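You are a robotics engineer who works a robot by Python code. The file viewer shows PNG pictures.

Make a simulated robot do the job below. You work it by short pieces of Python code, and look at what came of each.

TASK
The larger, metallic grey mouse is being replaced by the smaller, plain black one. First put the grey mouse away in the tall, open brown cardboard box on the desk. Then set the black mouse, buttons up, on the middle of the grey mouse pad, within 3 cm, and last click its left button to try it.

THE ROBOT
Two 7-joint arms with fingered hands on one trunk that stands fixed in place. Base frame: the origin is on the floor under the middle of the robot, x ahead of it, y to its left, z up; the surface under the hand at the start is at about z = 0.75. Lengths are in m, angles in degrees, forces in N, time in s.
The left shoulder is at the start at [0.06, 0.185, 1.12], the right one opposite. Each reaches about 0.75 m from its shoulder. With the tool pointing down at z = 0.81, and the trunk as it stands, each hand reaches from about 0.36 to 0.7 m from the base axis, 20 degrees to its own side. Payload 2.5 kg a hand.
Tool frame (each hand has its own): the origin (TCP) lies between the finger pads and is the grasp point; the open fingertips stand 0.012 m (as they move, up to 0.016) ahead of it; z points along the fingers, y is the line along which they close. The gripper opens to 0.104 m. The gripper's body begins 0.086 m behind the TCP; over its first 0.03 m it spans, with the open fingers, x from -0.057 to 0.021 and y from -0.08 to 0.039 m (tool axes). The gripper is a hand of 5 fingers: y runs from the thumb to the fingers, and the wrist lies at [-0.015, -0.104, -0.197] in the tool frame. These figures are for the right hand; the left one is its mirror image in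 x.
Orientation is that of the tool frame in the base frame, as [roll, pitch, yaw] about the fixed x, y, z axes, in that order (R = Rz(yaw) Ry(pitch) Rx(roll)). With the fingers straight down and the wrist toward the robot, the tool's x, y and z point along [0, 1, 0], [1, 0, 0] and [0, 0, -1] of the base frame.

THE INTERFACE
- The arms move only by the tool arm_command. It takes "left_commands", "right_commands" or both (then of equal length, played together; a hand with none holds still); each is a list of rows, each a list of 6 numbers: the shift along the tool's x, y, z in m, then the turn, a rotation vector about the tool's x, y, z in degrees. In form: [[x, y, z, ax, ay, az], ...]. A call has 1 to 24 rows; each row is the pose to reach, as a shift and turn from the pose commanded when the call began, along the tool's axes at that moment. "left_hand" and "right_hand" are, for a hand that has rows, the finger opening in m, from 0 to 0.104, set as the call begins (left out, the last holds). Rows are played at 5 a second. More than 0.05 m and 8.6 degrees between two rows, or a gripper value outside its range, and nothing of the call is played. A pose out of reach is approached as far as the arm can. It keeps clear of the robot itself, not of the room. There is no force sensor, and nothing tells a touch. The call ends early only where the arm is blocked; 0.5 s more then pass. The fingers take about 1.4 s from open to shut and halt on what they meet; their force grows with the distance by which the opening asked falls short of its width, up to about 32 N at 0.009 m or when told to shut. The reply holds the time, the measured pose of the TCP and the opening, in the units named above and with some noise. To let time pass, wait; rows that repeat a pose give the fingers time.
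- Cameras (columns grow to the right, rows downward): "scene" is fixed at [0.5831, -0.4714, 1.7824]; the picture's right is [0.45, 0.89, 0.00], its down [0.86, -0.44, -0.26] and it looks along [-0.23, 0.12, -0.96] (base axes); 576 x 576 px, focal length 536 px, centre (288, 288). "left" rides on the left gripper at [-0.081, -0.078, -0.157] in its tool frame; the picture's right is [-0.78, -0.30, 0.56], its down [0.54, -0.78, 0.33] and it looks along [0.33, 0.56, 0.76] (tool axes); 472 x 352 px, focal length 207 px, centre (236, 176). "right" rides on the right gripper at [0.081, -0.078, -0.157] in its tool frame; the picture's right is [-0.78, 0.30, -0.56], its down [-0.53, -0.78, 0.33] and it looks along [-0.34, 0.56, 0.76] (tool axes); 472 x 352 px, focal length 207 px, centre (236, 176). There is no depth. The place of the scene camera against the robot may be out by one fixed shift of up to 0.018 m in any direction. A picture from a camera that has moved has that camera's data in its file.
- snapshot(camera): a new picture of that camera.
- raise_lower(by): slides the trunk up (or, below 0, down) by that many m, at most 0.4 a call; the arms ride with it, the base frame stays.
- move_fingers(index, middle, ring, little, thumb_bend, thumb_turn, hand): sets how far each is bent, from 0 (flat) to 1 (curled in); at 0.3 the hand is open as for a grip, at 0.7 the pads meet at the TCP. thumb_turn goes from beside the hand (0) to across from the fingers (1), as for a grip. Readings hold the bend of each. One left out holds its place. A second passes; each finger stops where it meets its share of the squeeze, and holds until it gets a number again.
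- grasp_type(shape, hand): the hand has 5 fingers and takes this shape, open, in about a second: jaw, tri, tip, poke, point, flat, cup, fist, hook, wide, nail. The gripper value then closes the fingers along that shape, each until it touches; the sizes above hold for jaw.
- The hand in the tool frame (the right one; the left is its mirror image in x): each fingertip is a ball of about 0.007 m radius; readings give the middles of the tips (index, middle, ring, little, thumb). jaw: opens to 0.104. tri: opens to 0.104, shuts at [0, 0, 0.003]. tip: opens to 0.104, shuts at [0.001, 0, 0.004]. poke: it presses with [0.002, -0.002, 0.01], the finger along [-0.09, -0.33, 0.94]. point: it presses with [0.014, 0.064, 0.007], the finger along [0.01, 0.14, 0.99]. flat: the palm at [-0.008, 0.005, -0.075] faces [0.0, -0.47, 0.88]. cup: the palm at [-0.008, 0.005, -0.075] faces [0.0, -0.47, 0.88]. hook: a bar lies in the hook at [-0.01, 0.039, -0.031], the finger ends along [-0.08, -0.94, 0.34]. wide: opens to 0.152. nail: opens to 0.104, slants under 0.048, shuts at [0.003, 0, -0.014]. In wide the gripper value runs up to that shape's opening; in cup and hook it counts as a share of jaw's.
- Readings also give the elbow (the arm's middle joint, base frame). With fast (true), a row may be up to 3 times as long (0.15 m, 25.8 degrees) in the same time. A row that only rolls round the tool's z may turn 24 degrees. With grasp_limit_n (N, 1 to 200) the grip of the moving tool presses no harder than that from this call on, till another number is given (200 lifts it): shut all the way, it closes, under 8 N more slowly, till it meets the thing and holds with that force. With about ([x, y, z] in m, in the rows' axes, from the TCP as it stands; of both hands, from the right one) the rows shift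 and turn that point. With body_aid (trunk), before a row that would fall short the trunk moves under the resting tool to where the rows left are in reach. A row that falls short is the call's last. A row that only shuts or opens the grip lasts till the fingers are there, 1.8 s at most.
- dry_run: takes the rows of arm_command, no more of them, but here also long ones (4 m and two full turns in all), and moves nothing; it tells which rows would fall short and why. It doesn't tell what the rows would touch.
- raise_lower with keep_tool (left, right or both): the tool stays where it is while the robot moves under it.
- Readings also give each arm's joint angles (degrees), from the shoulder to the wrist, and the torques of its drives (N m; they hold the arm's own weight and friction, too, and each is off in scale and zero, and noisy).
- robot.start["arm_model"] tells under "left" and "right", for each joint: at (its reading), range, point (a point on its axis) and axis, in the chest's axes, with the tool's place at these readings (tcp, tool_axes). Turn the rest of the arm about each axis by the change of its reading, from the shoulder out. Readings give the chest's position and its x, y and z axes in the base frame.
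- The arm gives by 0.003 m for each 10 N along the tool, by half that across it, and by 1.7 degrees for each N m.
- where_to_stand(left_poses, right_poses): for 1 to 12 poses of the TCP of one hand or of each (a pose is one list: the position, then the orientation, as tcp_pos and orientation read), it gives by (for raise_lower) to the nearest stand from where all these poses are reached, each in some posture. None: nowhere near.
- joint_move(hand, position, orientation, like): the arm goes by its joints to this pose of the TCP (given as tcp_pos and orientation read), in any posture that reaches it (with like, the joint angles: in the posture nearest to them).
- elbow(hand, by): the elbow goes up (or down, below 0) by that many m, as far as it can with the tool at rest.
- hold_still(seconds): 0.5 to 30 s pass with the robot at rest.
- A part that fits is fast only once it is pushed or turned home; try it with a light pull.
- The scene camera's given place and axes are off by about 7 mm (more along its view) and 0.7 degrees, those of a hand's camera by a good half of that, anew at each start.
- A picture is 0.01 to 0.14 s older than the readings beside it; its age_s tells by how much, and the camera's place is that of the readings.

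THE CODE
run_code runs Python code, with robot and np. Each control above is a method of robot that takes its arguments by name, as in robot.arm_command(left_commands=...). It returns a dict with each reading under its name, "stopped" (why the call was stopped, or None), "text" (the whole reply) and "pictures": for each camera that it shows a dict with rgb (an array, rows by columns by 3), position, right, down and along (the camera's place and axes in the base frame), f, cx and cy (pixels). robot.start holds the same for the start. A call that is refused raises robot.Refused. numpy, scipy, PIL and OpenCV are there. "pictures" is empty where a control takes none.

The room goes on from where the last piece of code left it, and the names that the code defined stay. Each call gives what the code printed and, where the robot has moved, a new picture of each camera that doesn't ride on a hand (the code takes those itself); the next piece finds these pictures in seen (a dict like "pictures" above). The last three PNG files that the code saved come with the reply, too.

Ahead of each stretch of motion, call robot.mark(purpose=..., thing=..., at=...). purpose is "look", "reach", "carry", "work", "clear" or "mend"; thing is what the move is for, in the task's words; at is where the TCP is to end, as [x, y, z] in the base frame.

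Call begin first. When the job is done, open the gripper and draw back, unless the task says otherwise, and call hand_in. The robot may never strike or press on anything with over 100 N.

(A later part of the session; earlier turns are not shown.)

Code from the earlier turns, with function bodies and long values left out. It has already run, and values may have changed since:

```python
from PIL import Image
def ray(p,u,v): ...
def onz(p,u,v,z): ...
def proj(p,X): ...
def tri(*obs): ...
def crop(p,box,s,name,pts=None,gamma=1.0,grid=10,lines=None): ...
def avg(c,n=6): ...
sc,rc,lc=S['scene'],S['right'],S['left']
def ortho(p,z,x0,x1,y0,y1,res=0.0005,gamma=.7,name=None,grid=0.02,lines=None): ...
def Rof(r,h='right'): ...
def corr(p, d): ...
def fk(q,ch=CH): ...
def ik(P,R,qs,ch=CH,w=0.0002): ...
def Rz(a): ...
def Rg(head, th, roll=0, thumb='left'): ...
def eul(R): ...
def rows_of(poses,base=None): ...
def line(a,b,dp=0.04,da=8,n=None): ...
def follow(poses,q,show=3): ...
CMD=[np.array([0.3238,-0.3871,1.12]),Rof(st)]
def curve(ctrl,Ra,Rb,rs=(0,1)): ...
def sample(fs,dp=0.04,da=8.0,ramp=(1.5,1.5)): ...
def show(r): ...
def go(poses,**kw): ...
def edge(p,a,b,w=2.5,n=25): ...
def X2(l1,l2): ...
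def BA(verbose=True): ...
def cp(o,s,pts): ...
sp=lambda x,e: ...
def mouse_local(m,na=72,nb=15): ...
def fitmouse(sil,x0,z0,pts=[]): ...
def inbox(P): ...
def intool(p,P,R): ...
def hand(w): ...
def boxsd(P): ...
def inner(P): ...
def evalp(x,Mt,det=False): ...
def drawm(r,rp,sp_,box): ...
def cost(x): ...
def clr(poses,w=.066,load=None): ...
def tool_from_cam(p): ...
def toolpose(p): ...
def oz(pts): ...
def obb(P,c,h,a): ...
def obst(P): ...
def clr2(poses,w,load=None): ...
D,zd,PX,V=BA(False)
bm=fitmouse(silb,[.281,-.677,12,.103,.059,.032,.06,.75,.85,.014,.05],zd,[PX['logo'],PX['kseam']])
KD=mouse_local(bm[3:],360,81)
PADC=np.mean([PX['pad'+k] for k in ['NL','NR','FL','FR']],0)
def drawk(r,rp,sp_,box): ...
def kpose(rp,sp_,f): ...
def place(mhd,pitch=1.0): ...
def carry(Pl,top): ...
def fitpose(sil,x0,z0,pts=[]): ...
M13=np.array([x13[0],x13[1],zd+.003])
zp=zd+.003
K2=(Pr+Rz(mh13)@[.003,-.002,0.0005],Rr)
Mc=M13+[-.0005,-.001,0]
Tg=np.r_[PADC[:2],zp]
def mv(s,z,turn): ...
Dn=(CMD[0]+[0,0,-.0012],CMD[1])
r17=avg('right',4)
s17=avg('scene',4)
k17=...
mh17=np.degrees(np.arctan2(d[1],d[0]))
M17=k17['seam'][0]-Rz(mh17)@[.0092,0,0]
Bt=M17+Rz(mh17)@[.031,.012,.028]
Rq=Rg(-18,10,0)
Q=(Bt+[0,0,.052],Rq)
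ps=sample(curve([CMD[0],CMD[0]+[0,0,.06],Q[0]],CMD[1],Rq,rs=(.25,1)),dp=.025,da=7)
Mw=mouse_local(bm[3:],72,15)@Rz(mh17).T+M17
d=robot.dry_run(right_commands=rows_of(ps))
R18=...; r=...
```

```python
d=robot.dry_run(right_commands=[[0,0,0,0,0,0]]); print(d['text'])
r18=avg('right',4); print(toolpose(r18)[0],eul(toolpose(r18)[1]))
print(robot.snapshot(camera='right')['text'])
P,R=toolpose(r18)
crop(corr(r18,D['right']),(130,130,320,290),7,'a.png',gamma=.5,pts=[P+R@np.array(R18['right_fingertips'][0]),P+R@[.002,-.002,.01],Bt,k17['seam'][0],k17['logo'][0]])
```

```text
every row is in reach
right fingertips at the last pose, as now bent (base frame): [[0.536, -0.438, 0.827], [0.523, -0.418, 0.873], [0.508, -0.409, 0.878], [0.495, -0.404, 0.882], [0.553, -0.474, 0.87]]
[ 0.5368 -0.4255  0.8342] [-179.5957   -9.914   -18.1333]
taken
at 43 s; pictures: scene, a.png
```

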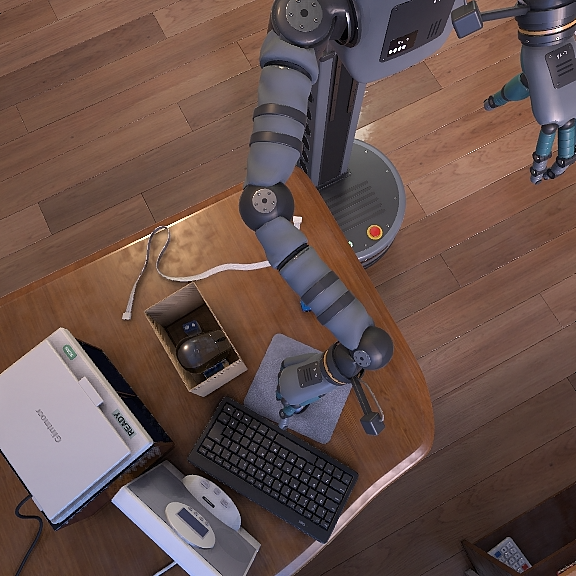

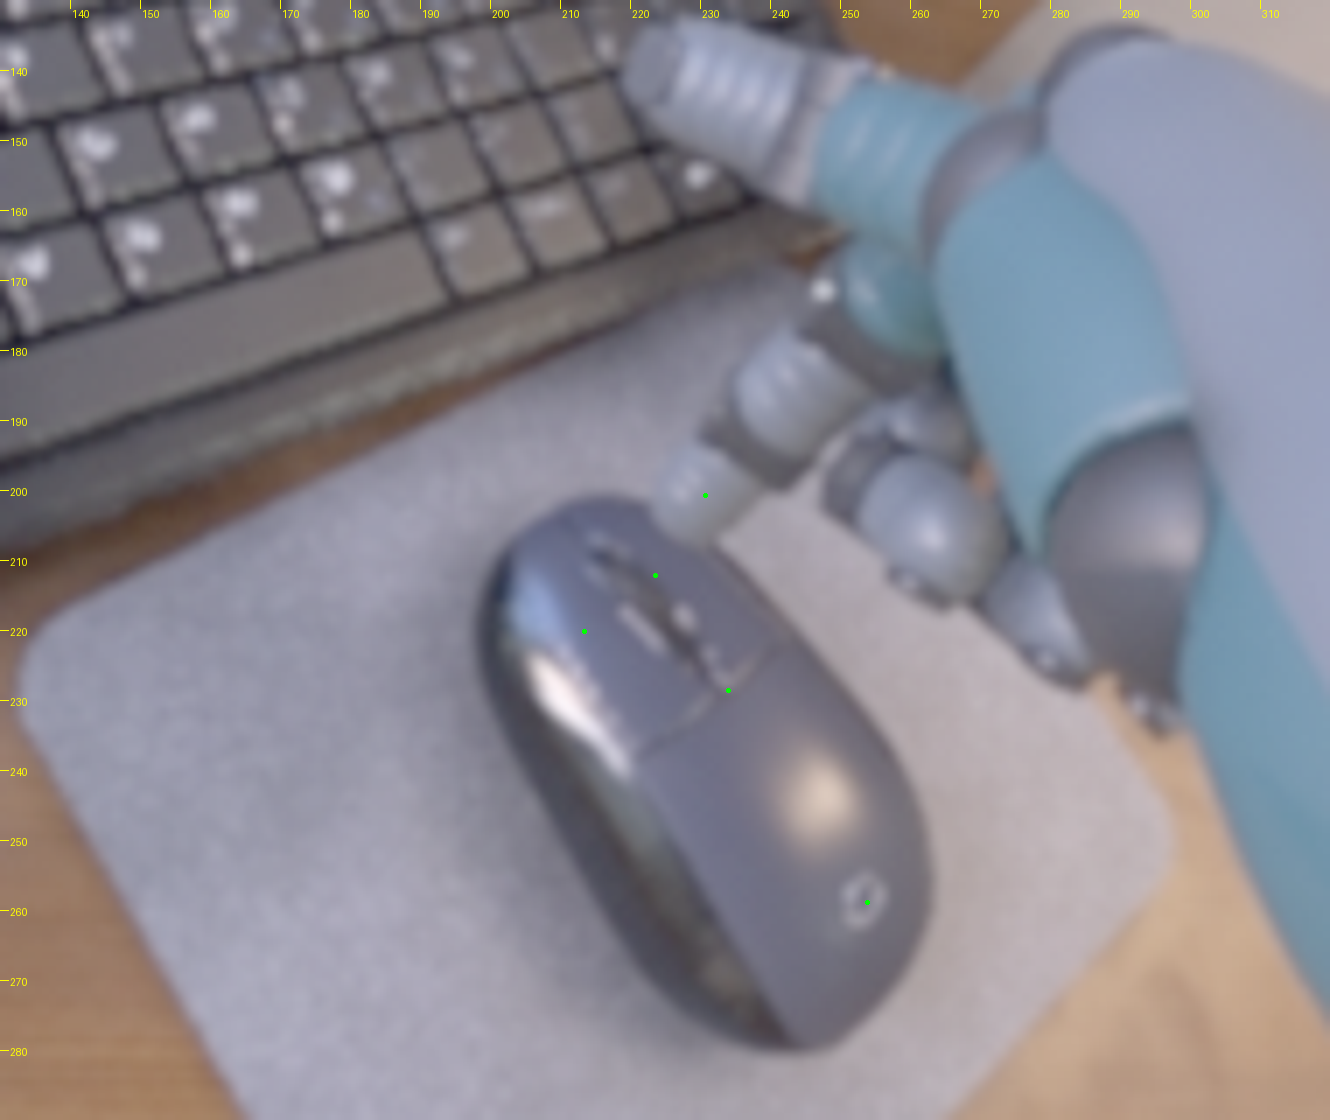

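```python
tip=np.array(R18['right_fingertips'][0]); bias=toolpose(r18)[0]-CMD[0]; print(bias)
bias=np.array([0,.0015,.0008])
def over(h,tip,s=.030,l=.0115): return M17+Rz(mh17)@[s,l,0]+[0,0,.029+.007+h]-Rq@tip-bias,Rq
A=over(.012,tip)
ps=sample(curve([CMD[0],A[0]+[0,0,.012],A[0]],Rq,Rq),dp=.012,ramp=(1,1.5))
r=go(ps); R19=r
r19=avg('right',4); s19=avg('scene',4)
P,R=toolpose(r19); tips=P+np.array(r['right_fingertips'])@R.T; print((tips-M17)@Rz(mh17))
crop(corr(r19,D['right']),(130,130,320,290),7,'a.png',gamma=.5,pts=list(tips)+[Bt,k17['seam'][0],k17['logo'][0]])
```

```text
[0.0001 0.0023 0.0017]
stopped None
clock 45.0
right_tcp_pos [0.539, -0.4157, 0.8074]
right_orientation [-179.7, -10.0, -18.0]
right_grip_width 0.0004
right_bend [0.74, 0.93, 0.95, 0.96, 1.0, 0.86]
right_fingertips [[0.0045, -0.0095, -0.0014], [-0.0089, -0.0044, -0.047], [-0.0248, -0.0064, -0.0543], [-0.0376, -0.0088, -0.062], [0.0161, 0.0066, -0.038]]
right_joint angles [72.4, 39.2, -83.0, 52.8, 45.9, -91.8, 128.2]
right_joint torques [9.8, 1.38, 3.1, 0.43, -0.72, -0.26, -0.01]
chest position [0.0054, -0.0024, 1.1205]
cmd [ 0.5373 -0.4179  0.8057] [180. -10. -18.] err [0.0017 0.0022 0.0017] [ 0.281  -0.0913  0.0521]
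[[ 0.0207  0.0308  0.056 ]
 [ 0.0054  0.0152  0.0985]
 [-0.0101  0.0082  0.103 ]
 [-0.0232  0.003   0.1083]
 [ 0.0335  0.0194  0.0939]]
at 45 s; pictures: scene, a.png
```

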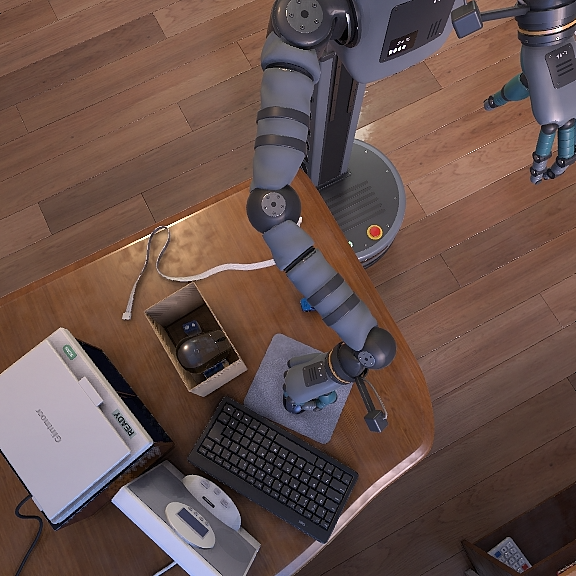

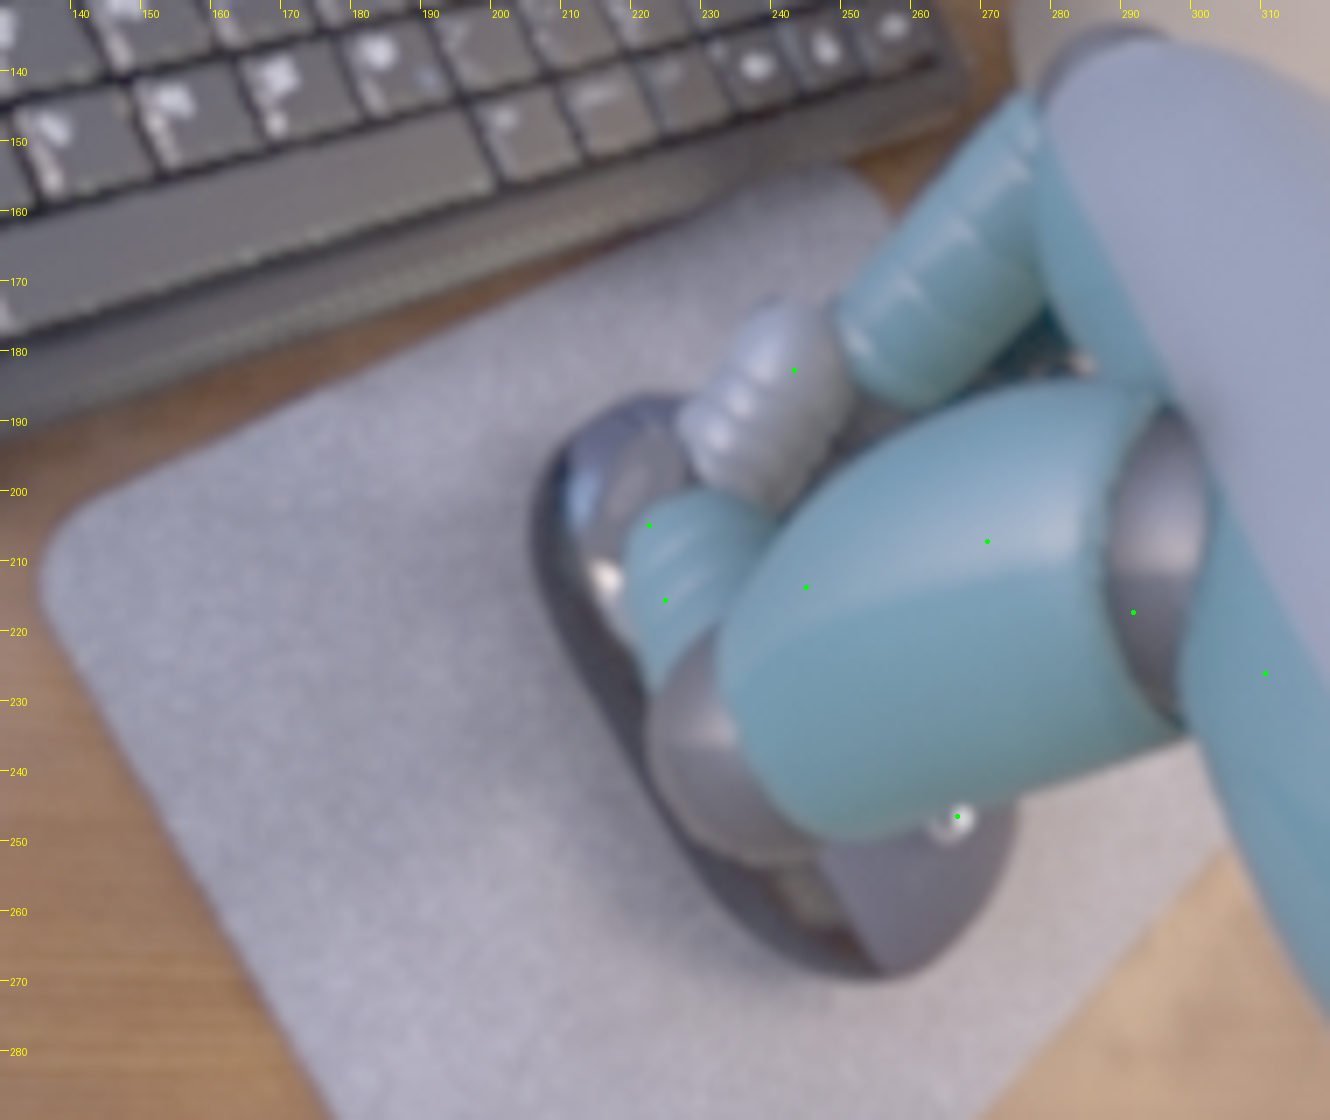

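```python
r=robot.hold_still(seconds=0.8); show(r); R20=r
r20=avg('right',4); s20=avg('scene',4)
P,R=toolpose(r20); tips=P+np.array(r['right_fingertips'])@R.T; print((tips-M17)@Rz(mh17),P-CMD[0])
crop(corr(r20,D['right']),(130,130,320,290),7,'a.png',gamma=.5,pts=list(tips)+[Bt,k17['seam'][0],k17['logo'][0]])
crop(corr(s20,D['scene']),(255,330,385,450),8,'b.png',gamma=.55,pts=list(tips)+[Bt])
```

```text
stopped None
clock 45.8
right_tcp_pos [0.5389, -0.4158, 0.8074]
right_orientation [-179.7, -10.0, -18.0]
right_grip_width 0.0004
right_bend [0.73, 0.93, 0.95, 0.96, 1.0, 0.86]
right_fingertips [[0.0045, -0.0095, -0.0014], [-0.0089, -0.0044, -0.047], [-0.0248, -0.0064, -0.0543], [-0.0376, -0.0088, -0.062], [0.016, 0.0045, -0.0377]]
right_joint angles [72.4, 39.2, -83.0, 52.8, 45.9, -91.8, 128.2]
right_joint torques [10.01, 1.87, 3.22, 0.4, -0.73, -0.25, -0.04]
chest position [0.0053, -0.0024, 1.1205]
cmd [ 0.5373 -0.4179  0.8057] [180. -10. -18.] err [0.0016 0.0021 0.0017] [ 0.281  -0.0913  0.0521]
[[ 0.0207  0.0306  0.056 ]
 [ 0.0054  0.0151  0.0985]
 [-0.0101  0.008   0.103 ]
 [-0.0232  0.0028  0.1083]
 [ 0.0324  0.021   0.0936]] [-0.0002  0.0024  0.0006]
at 46 s; pictures: scene, a.png, b.png
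```

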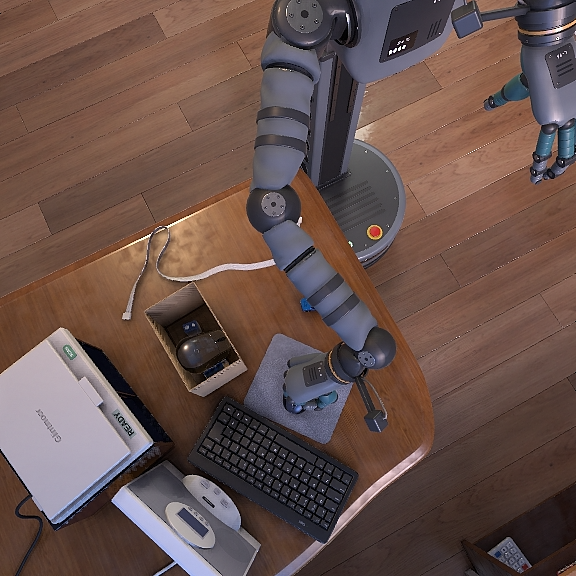

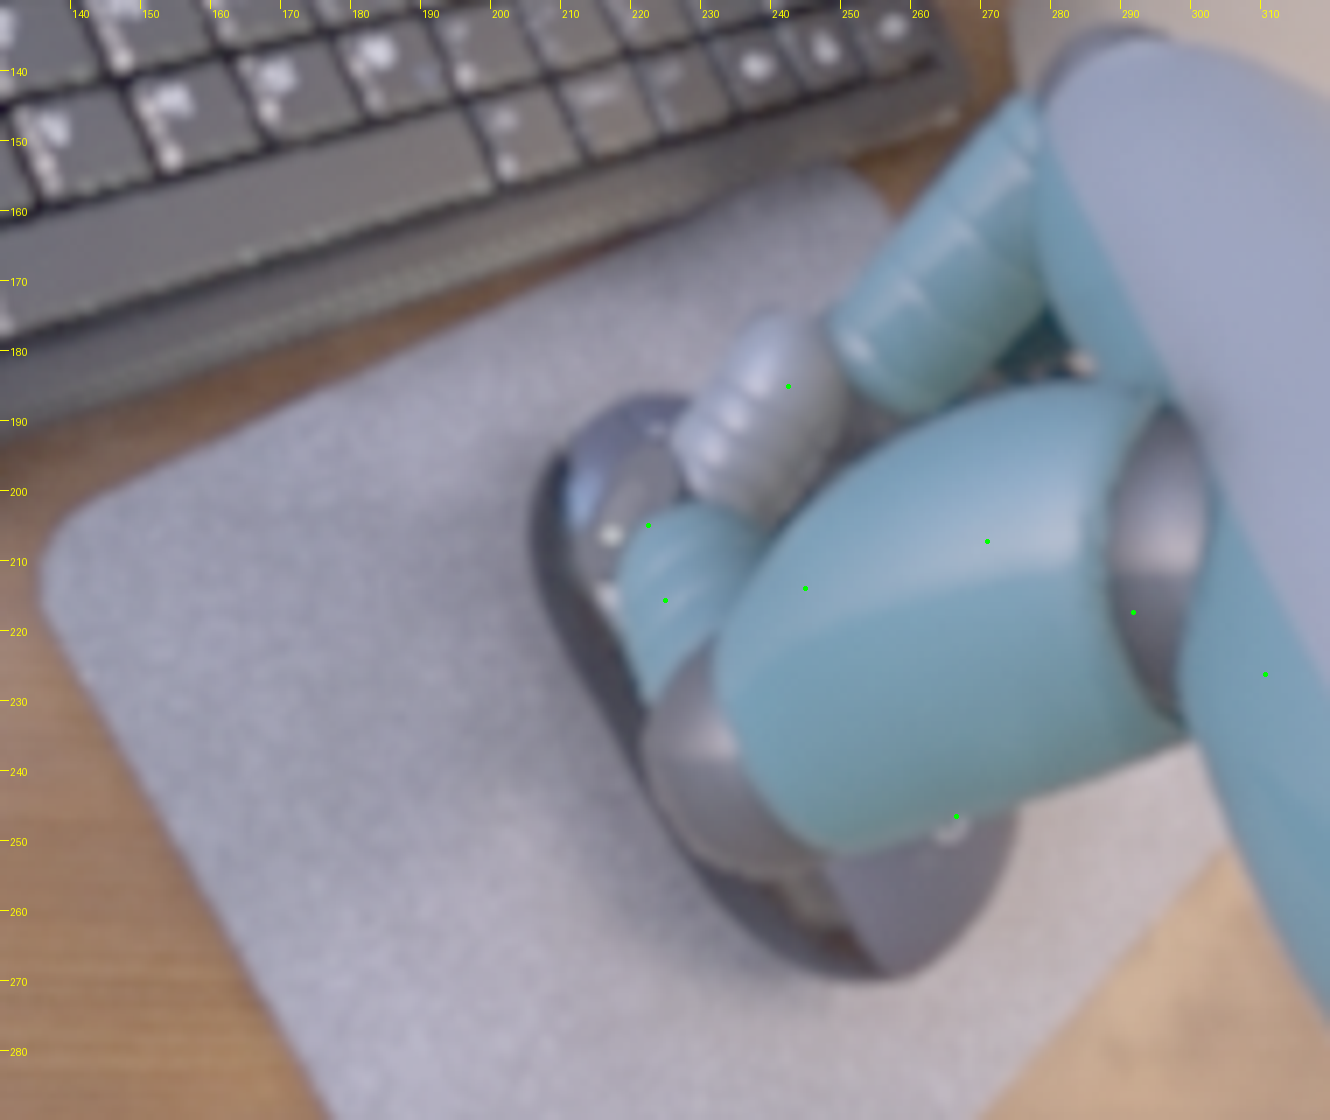

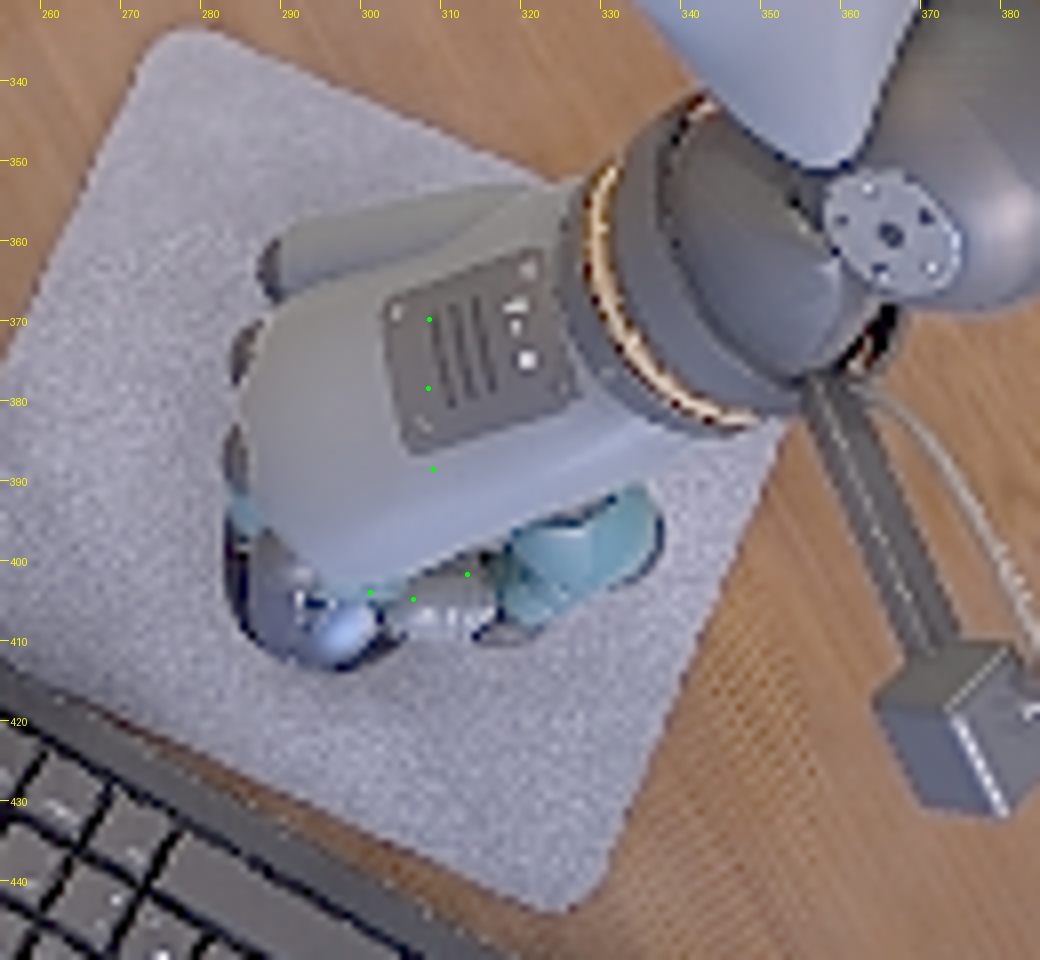

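```python
tip=np.array(R20['right_fingertips'][0])
def ball(h,s=.030,l=.0125): return M17+Rz(mh17)@[s,l,h]-Rof(R20)@tip-bias,Rq
bias=np.array([.0005,.002,.001])
A=ball(.0435)
ps=sample(curve([CMD[0],A[0]+[0,0,.009],A[0]],Rq,Rq),dp=.012,ramp=(1,1.5)); print(len(ps))
robot.mark(purpose='reach',thing='left button of the black mouse',at=A[0].tolist())
r=go(ps); R21=r
r21=avg('right',4); s21=avg('scene',4)
P,R=toolpose(r21); tips=P+np.array(r['right_fingertips'])@R.T; print((tips-M17)@Rz(mh17),P-CMD[0])
print((np.array(r['right_tcp_pos'])+Rof(r)@np.array(r['right_fingertips'][0])-M17)@Rz(mh17))
crop(corr(r21,D['right']),(160,150,300,280),9,'a.png',gamma=.5,pts=list(tips)+[Bt,k17['seam'][0],k17['logo'][0]])
crop(corr(s21,D['scene']),(255,350,355,440),10,'b.png',gamma=.55,pts=list(tips)+[Bt])
```

```text
3
stopped None
clock 46.9
right_tcp_pos [0.5291, -0.4347, 0.7944]
right_orientation [-179.7, -10.0, -18.0]
right_grip_width 0.0004
right_bend [0.74, 0.93, 0.95, 0.96, 1.0, 0.86]
right_fingertips [[0.0044, -0.0104, -0.0011], [-0.0089, -0.0044, -0.047], [-0.0248, -0.0064, -0.0543], [-0.0376, -0.0088, -0.062], [0.016, 0.0045, -0.0377]]
right_joint angles [70.6, 41.3, -82.7, 52.5, 45.5, -89.0, 127.3]
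right_joint torques [9.6, 1.91, 3.01, 0.65, -0.73, -0.29, 0.01]
chest position [0.0054, -0.0024, 1.1205]
cmd [ 0.529  -0.4364  0.7928] [180. -10. -18.] err [0.0001 0.0017 0.0016] [ 0.281  -0.0913  0.0521]
[[ 0.0305  0.0147  0.0445]
 [ 0.0158 -0.0015  0.0874]
 [ 0.0003 -0.0085  0.0919]
 [-0.0128 -0.0137  0.0973]
 [ 0.0428  0.0044  0.0824]] [0.0023 0.0022 0.0023]
[0.0294 0.0128 0.0438]
at 47 s; pictures: scene, a.png, b.png
```

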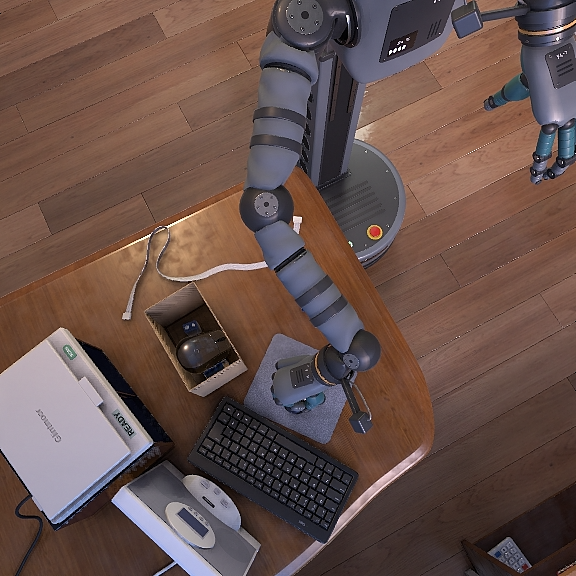

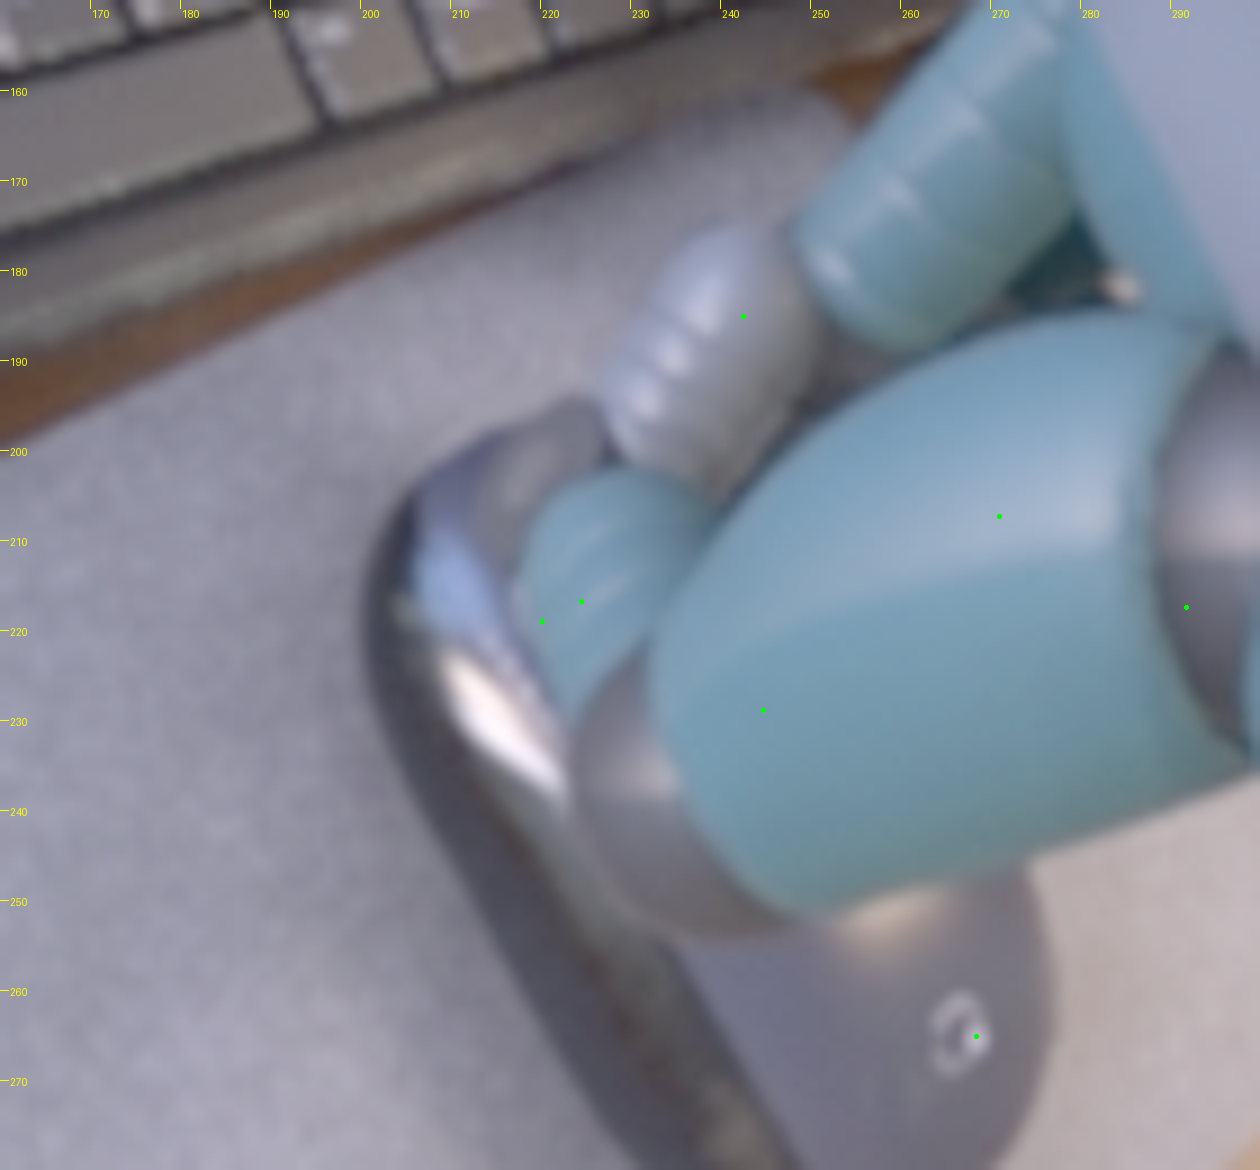

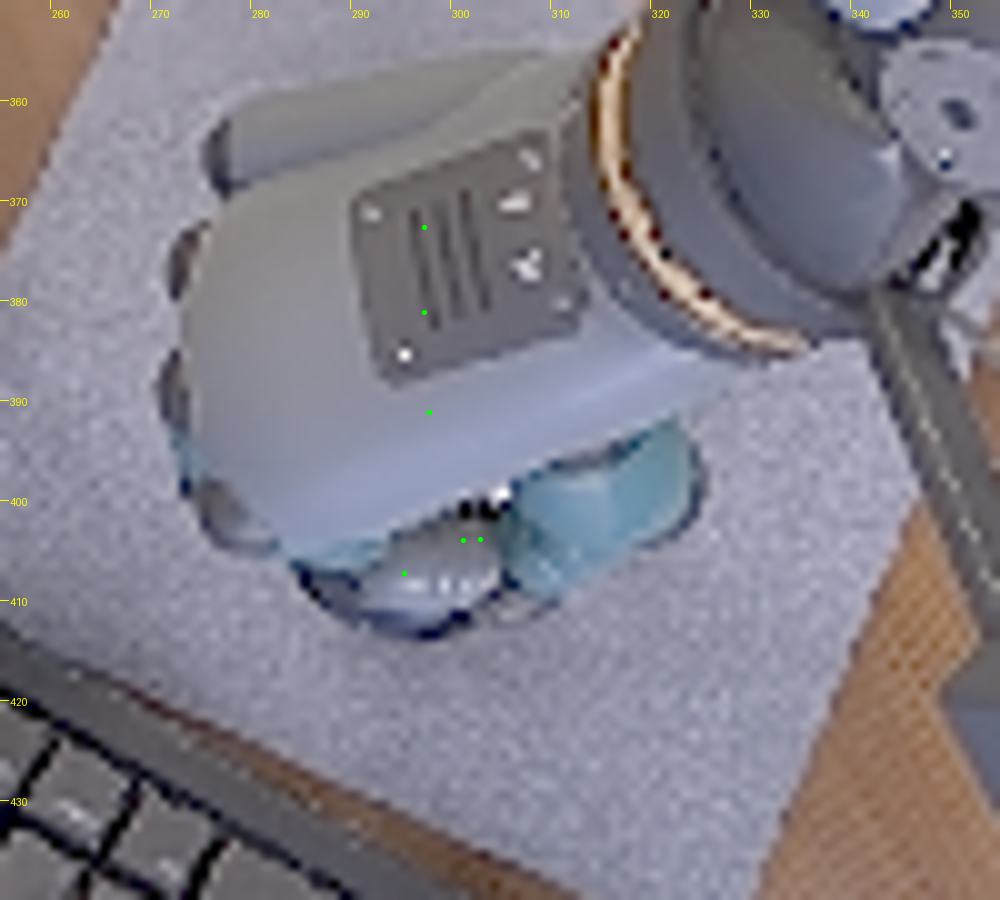

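```python
A=(CMD[0].copy(),Rq)
robot.mark(purpose='work',thing='left button of the black mouse',at=(A[0]+[0,0,-.012]).tolist())
r=go([(A[0]+[0,0,z],Rq) for z in [-.005,-.009,-.012]]); R22=r
r22=avg('right',2); s22=avg('scene',2)
P,R=toolpose(r22); print((P+R@np.array(r['right_fingertips'][0])-M17)@Rz(mh17),(np.array(r['right_tcp_pos'])+Rof(r)@np.array(r['right_fingertips'][0])-M17)@Rz(mh17))
crop(corr(r22,D['right']),(160,150,300,280),9,'a.png',gamma=.5,pts=[P+R@np.array(r['right_fingertips'][0]),Bt,k17['seam'][0],k17['logo'][0]])
crop(corr(s22,D['scene']),(255,350,355,440),10,'b.png',gamma=.55)
```

```text
stopped None
clock 48.2
right_tcp_pos [0.5307, -0.4326, 0.7853]
right_orientation [-179.5, -10.3, -18.1]
right_grip_width 0.0004
right_bend [0.74, 0.93, 0.95, 0.96, 1.0, 0.86]
right_fingertips [[0.0044, -0.0104, -0.0011], [-0.0089, -0.0044, -0.047], [-0.0248, -0.0064, -0.0543], [-0.0376, -0.0088, -0.062], [0.0164, 0.0043, -0.0378]]
right_joint angles [69.5, 40.4, -82.4, 50.7, 45.1, -87.4, 127.5]
right_joint torques [5.94, 2.25, 1.95, 0.36, -0.02, -0.51, -0.16]
chest position [0.0044, -0.0009, 1.1199]
cmd [ 0.529  -0.4364  0.7808] [180. -10. -18.] err [0.0017 0.0038 0.0045] [ 0.375  -0.4377 -0.0119]
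[0.0295 0.0145 0.0344] [0.0289 0.0153 0.0348]
at 48 s; pictures: scene, a.png, b.png
```

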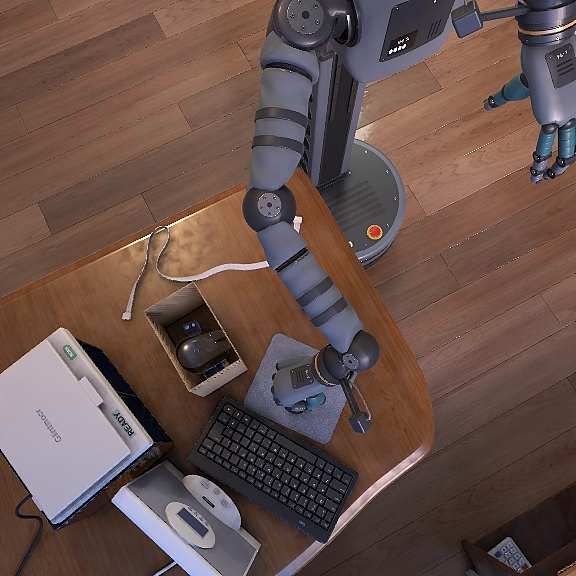

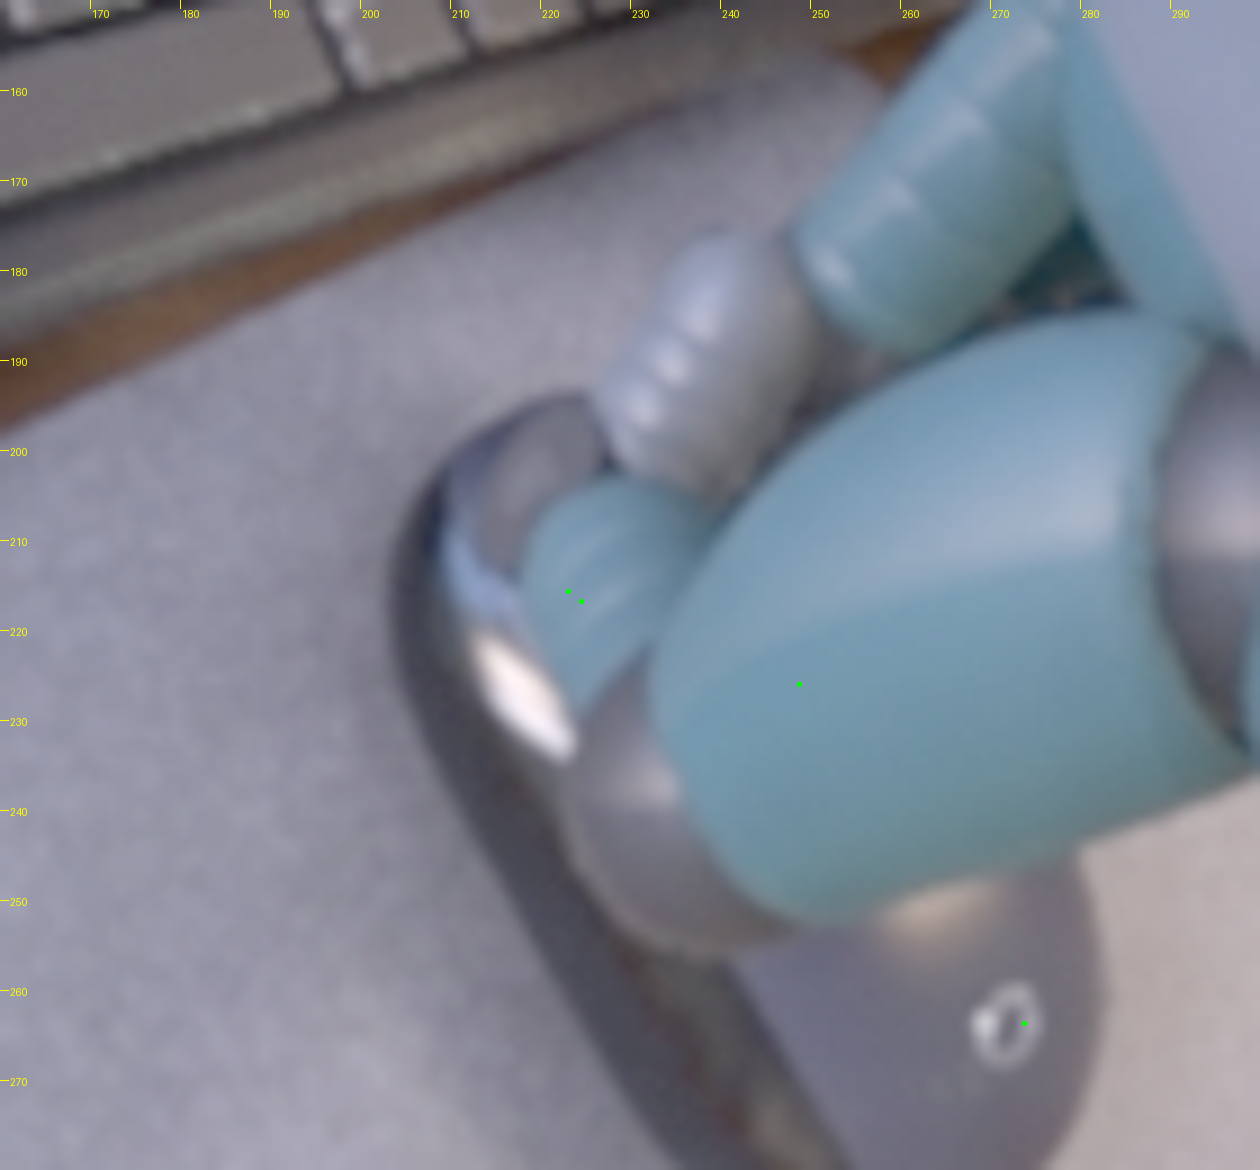

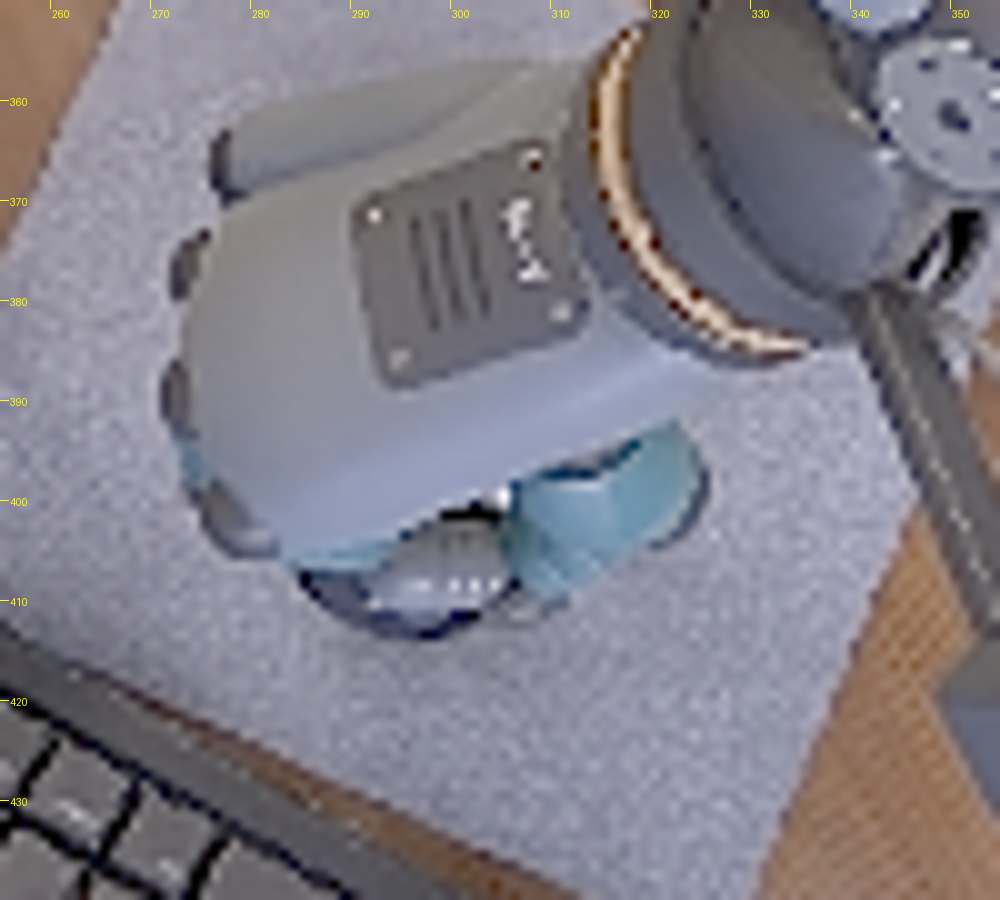

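```python
E=(np.array([0.44,-0.33,0.99]),Rg(10,10,0))
U1=CMD[0]+[0,0,.03]
ps=sample([curve([CMD[0],U1],Rq,Rq),curve([U1,U1+[0,0,.11],E[0]],Rq,E[1],rs=(.1,1))],dp=.035,ramp=(2,1.5))
d=robot.dry_run(right_commands=rows_of(ps)); print(len(ps),d['text'].split('\n')[0])
if 'every row is in reach' in d['text']:
    robot.mark(purpose='clear',thing='black mouse',at=E[0].tolist())
    r=go(ps)
    r=robot.grasp_type(shape='jaw',hand='right'); show(r)
    r23=avg('right',4); s23=avg('scene',6)
    crop(corr(s23,D['scene']),(90,270,380,460),4,'a.png',gamma=.6,grid=20,pts=[PADC])
    crop(corr(r23,D['right']),(0,0,472,352),3,'b.png',gamma=.6,grid=20)
    df=np.abs(s23['rgb'].astype(int)-sc['rgb'].astype(int)).max(2)
    Image.fromarray(np.clip(df*4,0,255).astype(np.uint8)).resize((1152,1152)).save('c.png')
```

```text
10 every row is in reach
stopped None
clock 50.9
right_tcp_pos [0.44, -0.3278, 0.9921]
right_orientation [-179.7, -9.9, 9.8]
right_grip_width 0.0004
right_bend [0.75, 0.93, 0.95, 0.96, 1.0, 0.87]
right_fingertips [[0.0039, -0.0108, -0.0022], [-0.0089, -0.0044, -0.047], [-0.0248, -0.0064, -0.0543], [-0.0376, -0.0088, -0.062], [0.0158, 0.0054, -0.0369]]
right_joint angles [92.7, 62.9, -79.9, 114.0, 59.3, -116.2, 122.9]
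right_joint torques [7.33, -0.83, 4.86, -0.36, -0.6, -0.27, -0.06]
chest position [0.0044, -0.0021, 1.1243]
cmd [ 0.44 -0.33  0.99] [180. -10.  10.] err [0.     0.0022 0.0021] [ 0.2739  0.1493 -0.1482]
stopped None
clock 51.8
right_tcp_pos [0.4395, -0.3278, 0.9923]
right_orientation [-179.7, -9.8, 9.9]
right_grip_width 0.0949
right_bend [0.33, 0.35, 0.36, 0.42, 0.34, 0.97]
right_fingertips [[0.0036, 0.0552, 0.0042], [-0.0108, 0.0518, 0.0045], [-0.0273, 0.0507, 0.0021], [-0.0429, 0.0471, -0.0139], [0.0011, -0.0552, 0.0028]]
right_joint angles [92.7, 63.0, -79.8, 114.1, 59.3, -116.2, 122.9]
right_joint torques [7.47, 0.12, 4.72, 0.28, -0.65, -0.27, -0.07]
chest position [0.0043, -0.002, 1.1243]
cmd [ 0.44 -0.33  0.99] [180. -10.  10.] err [-0.0005  0.0022  0.0023] [ 0.2565  0.2481 -0.0484]
at 52 s; pictures: scene, a.png, b.png, c.png
```

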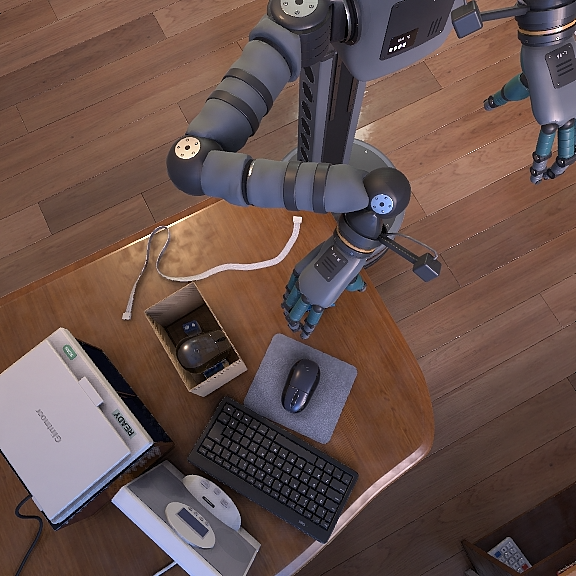

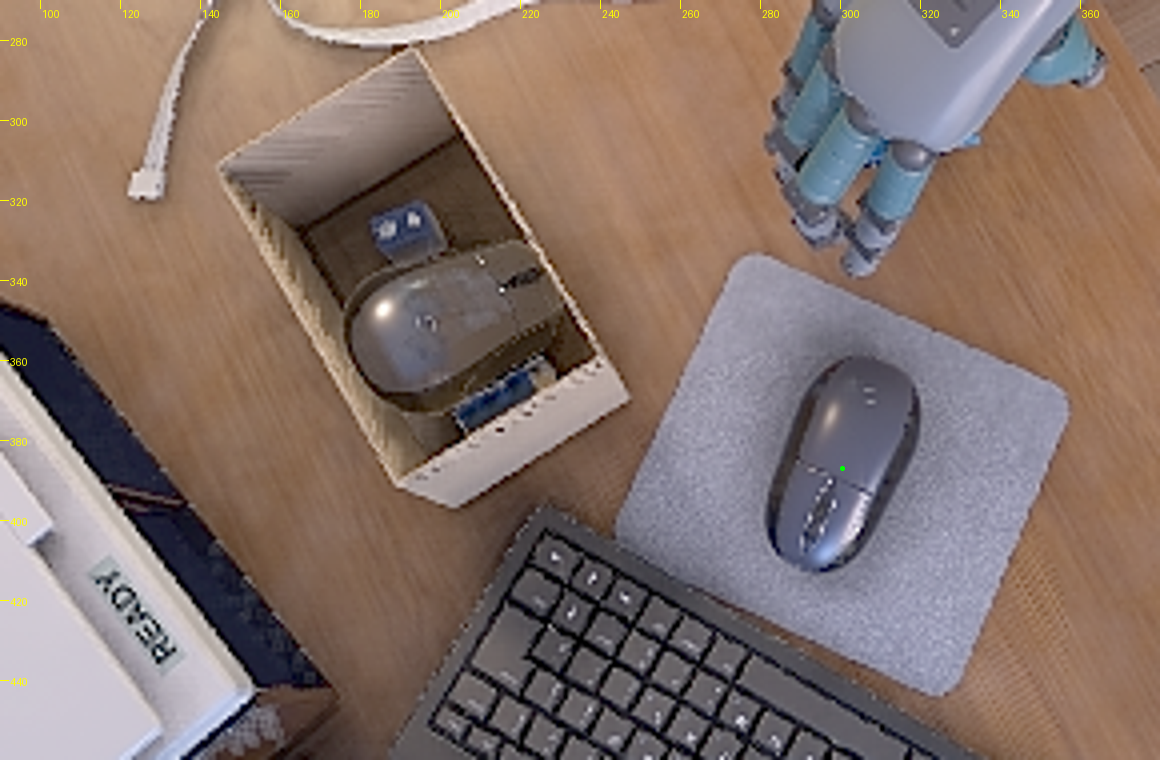

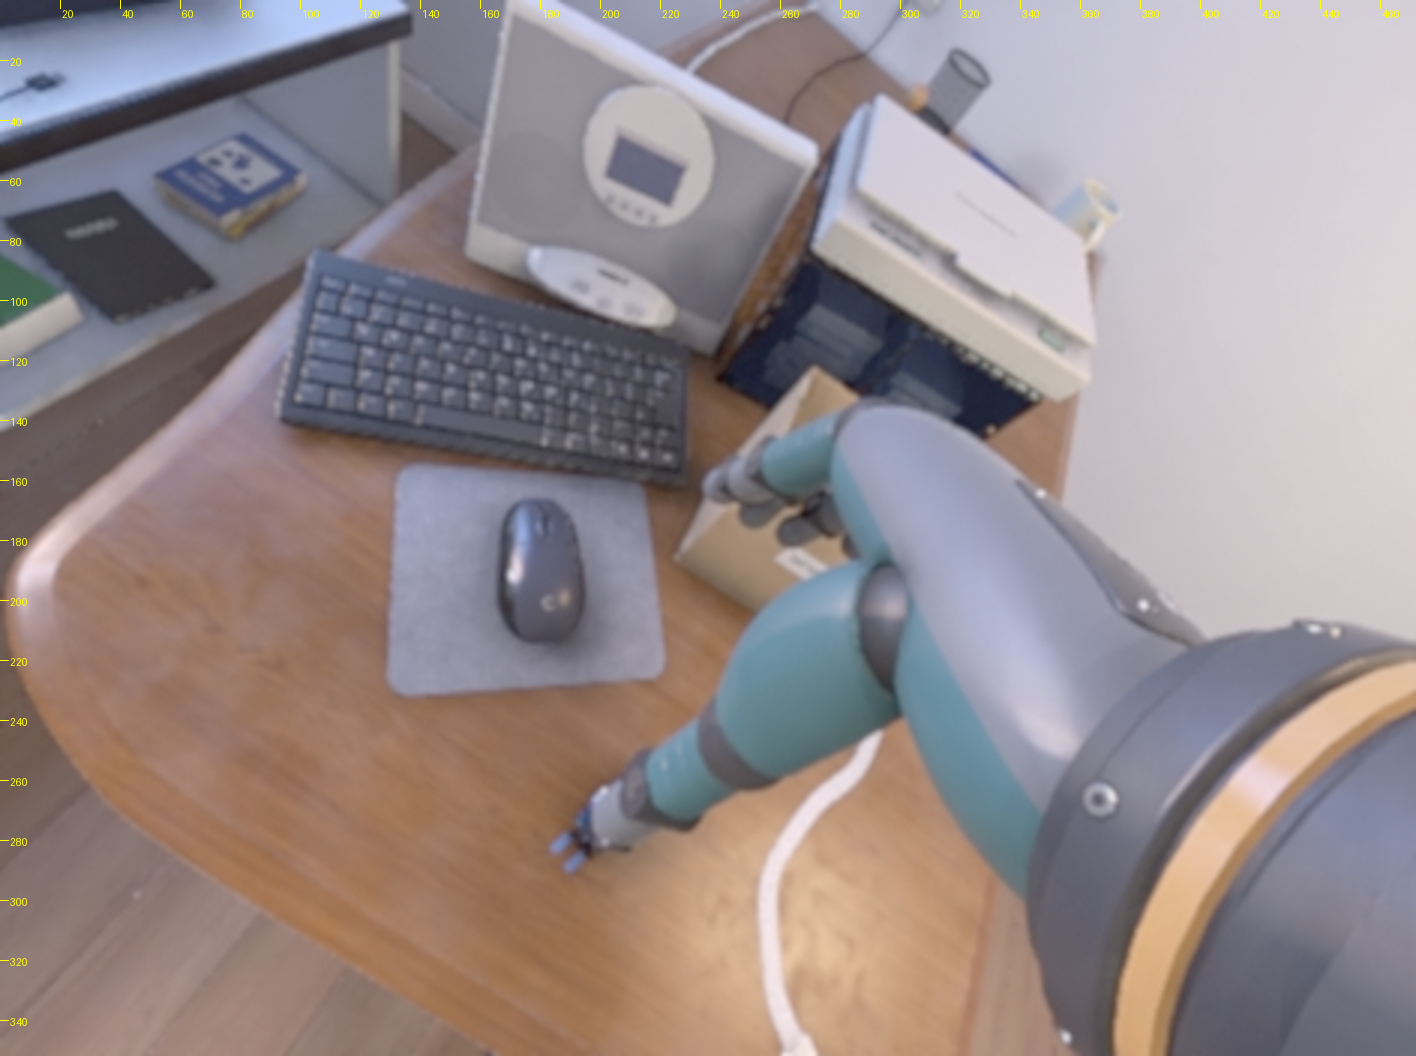

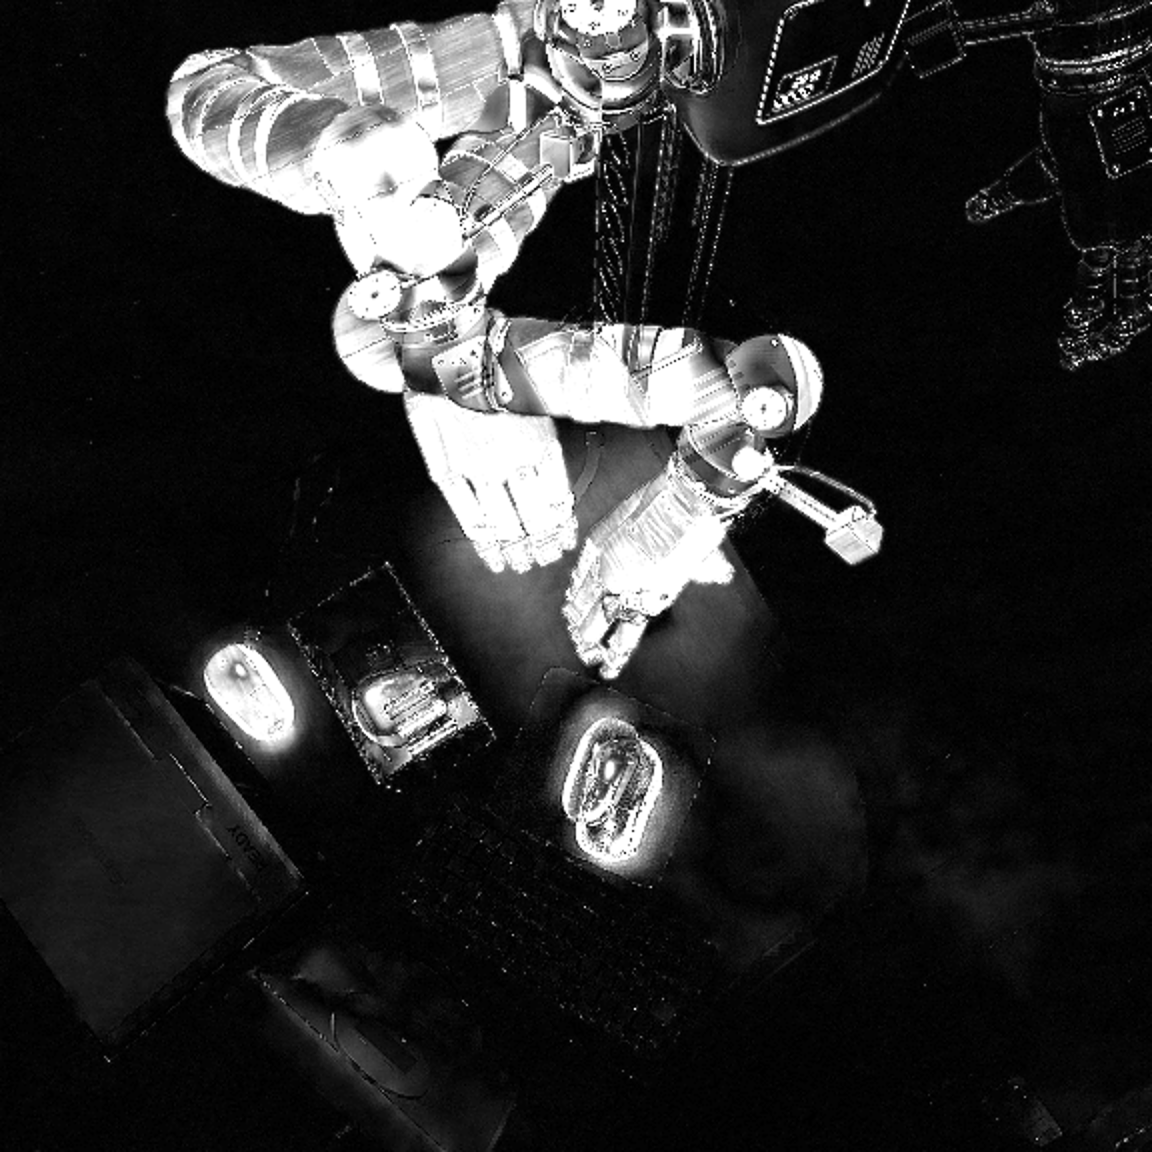

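Request:
hand_in()

```text
Handed in.
```

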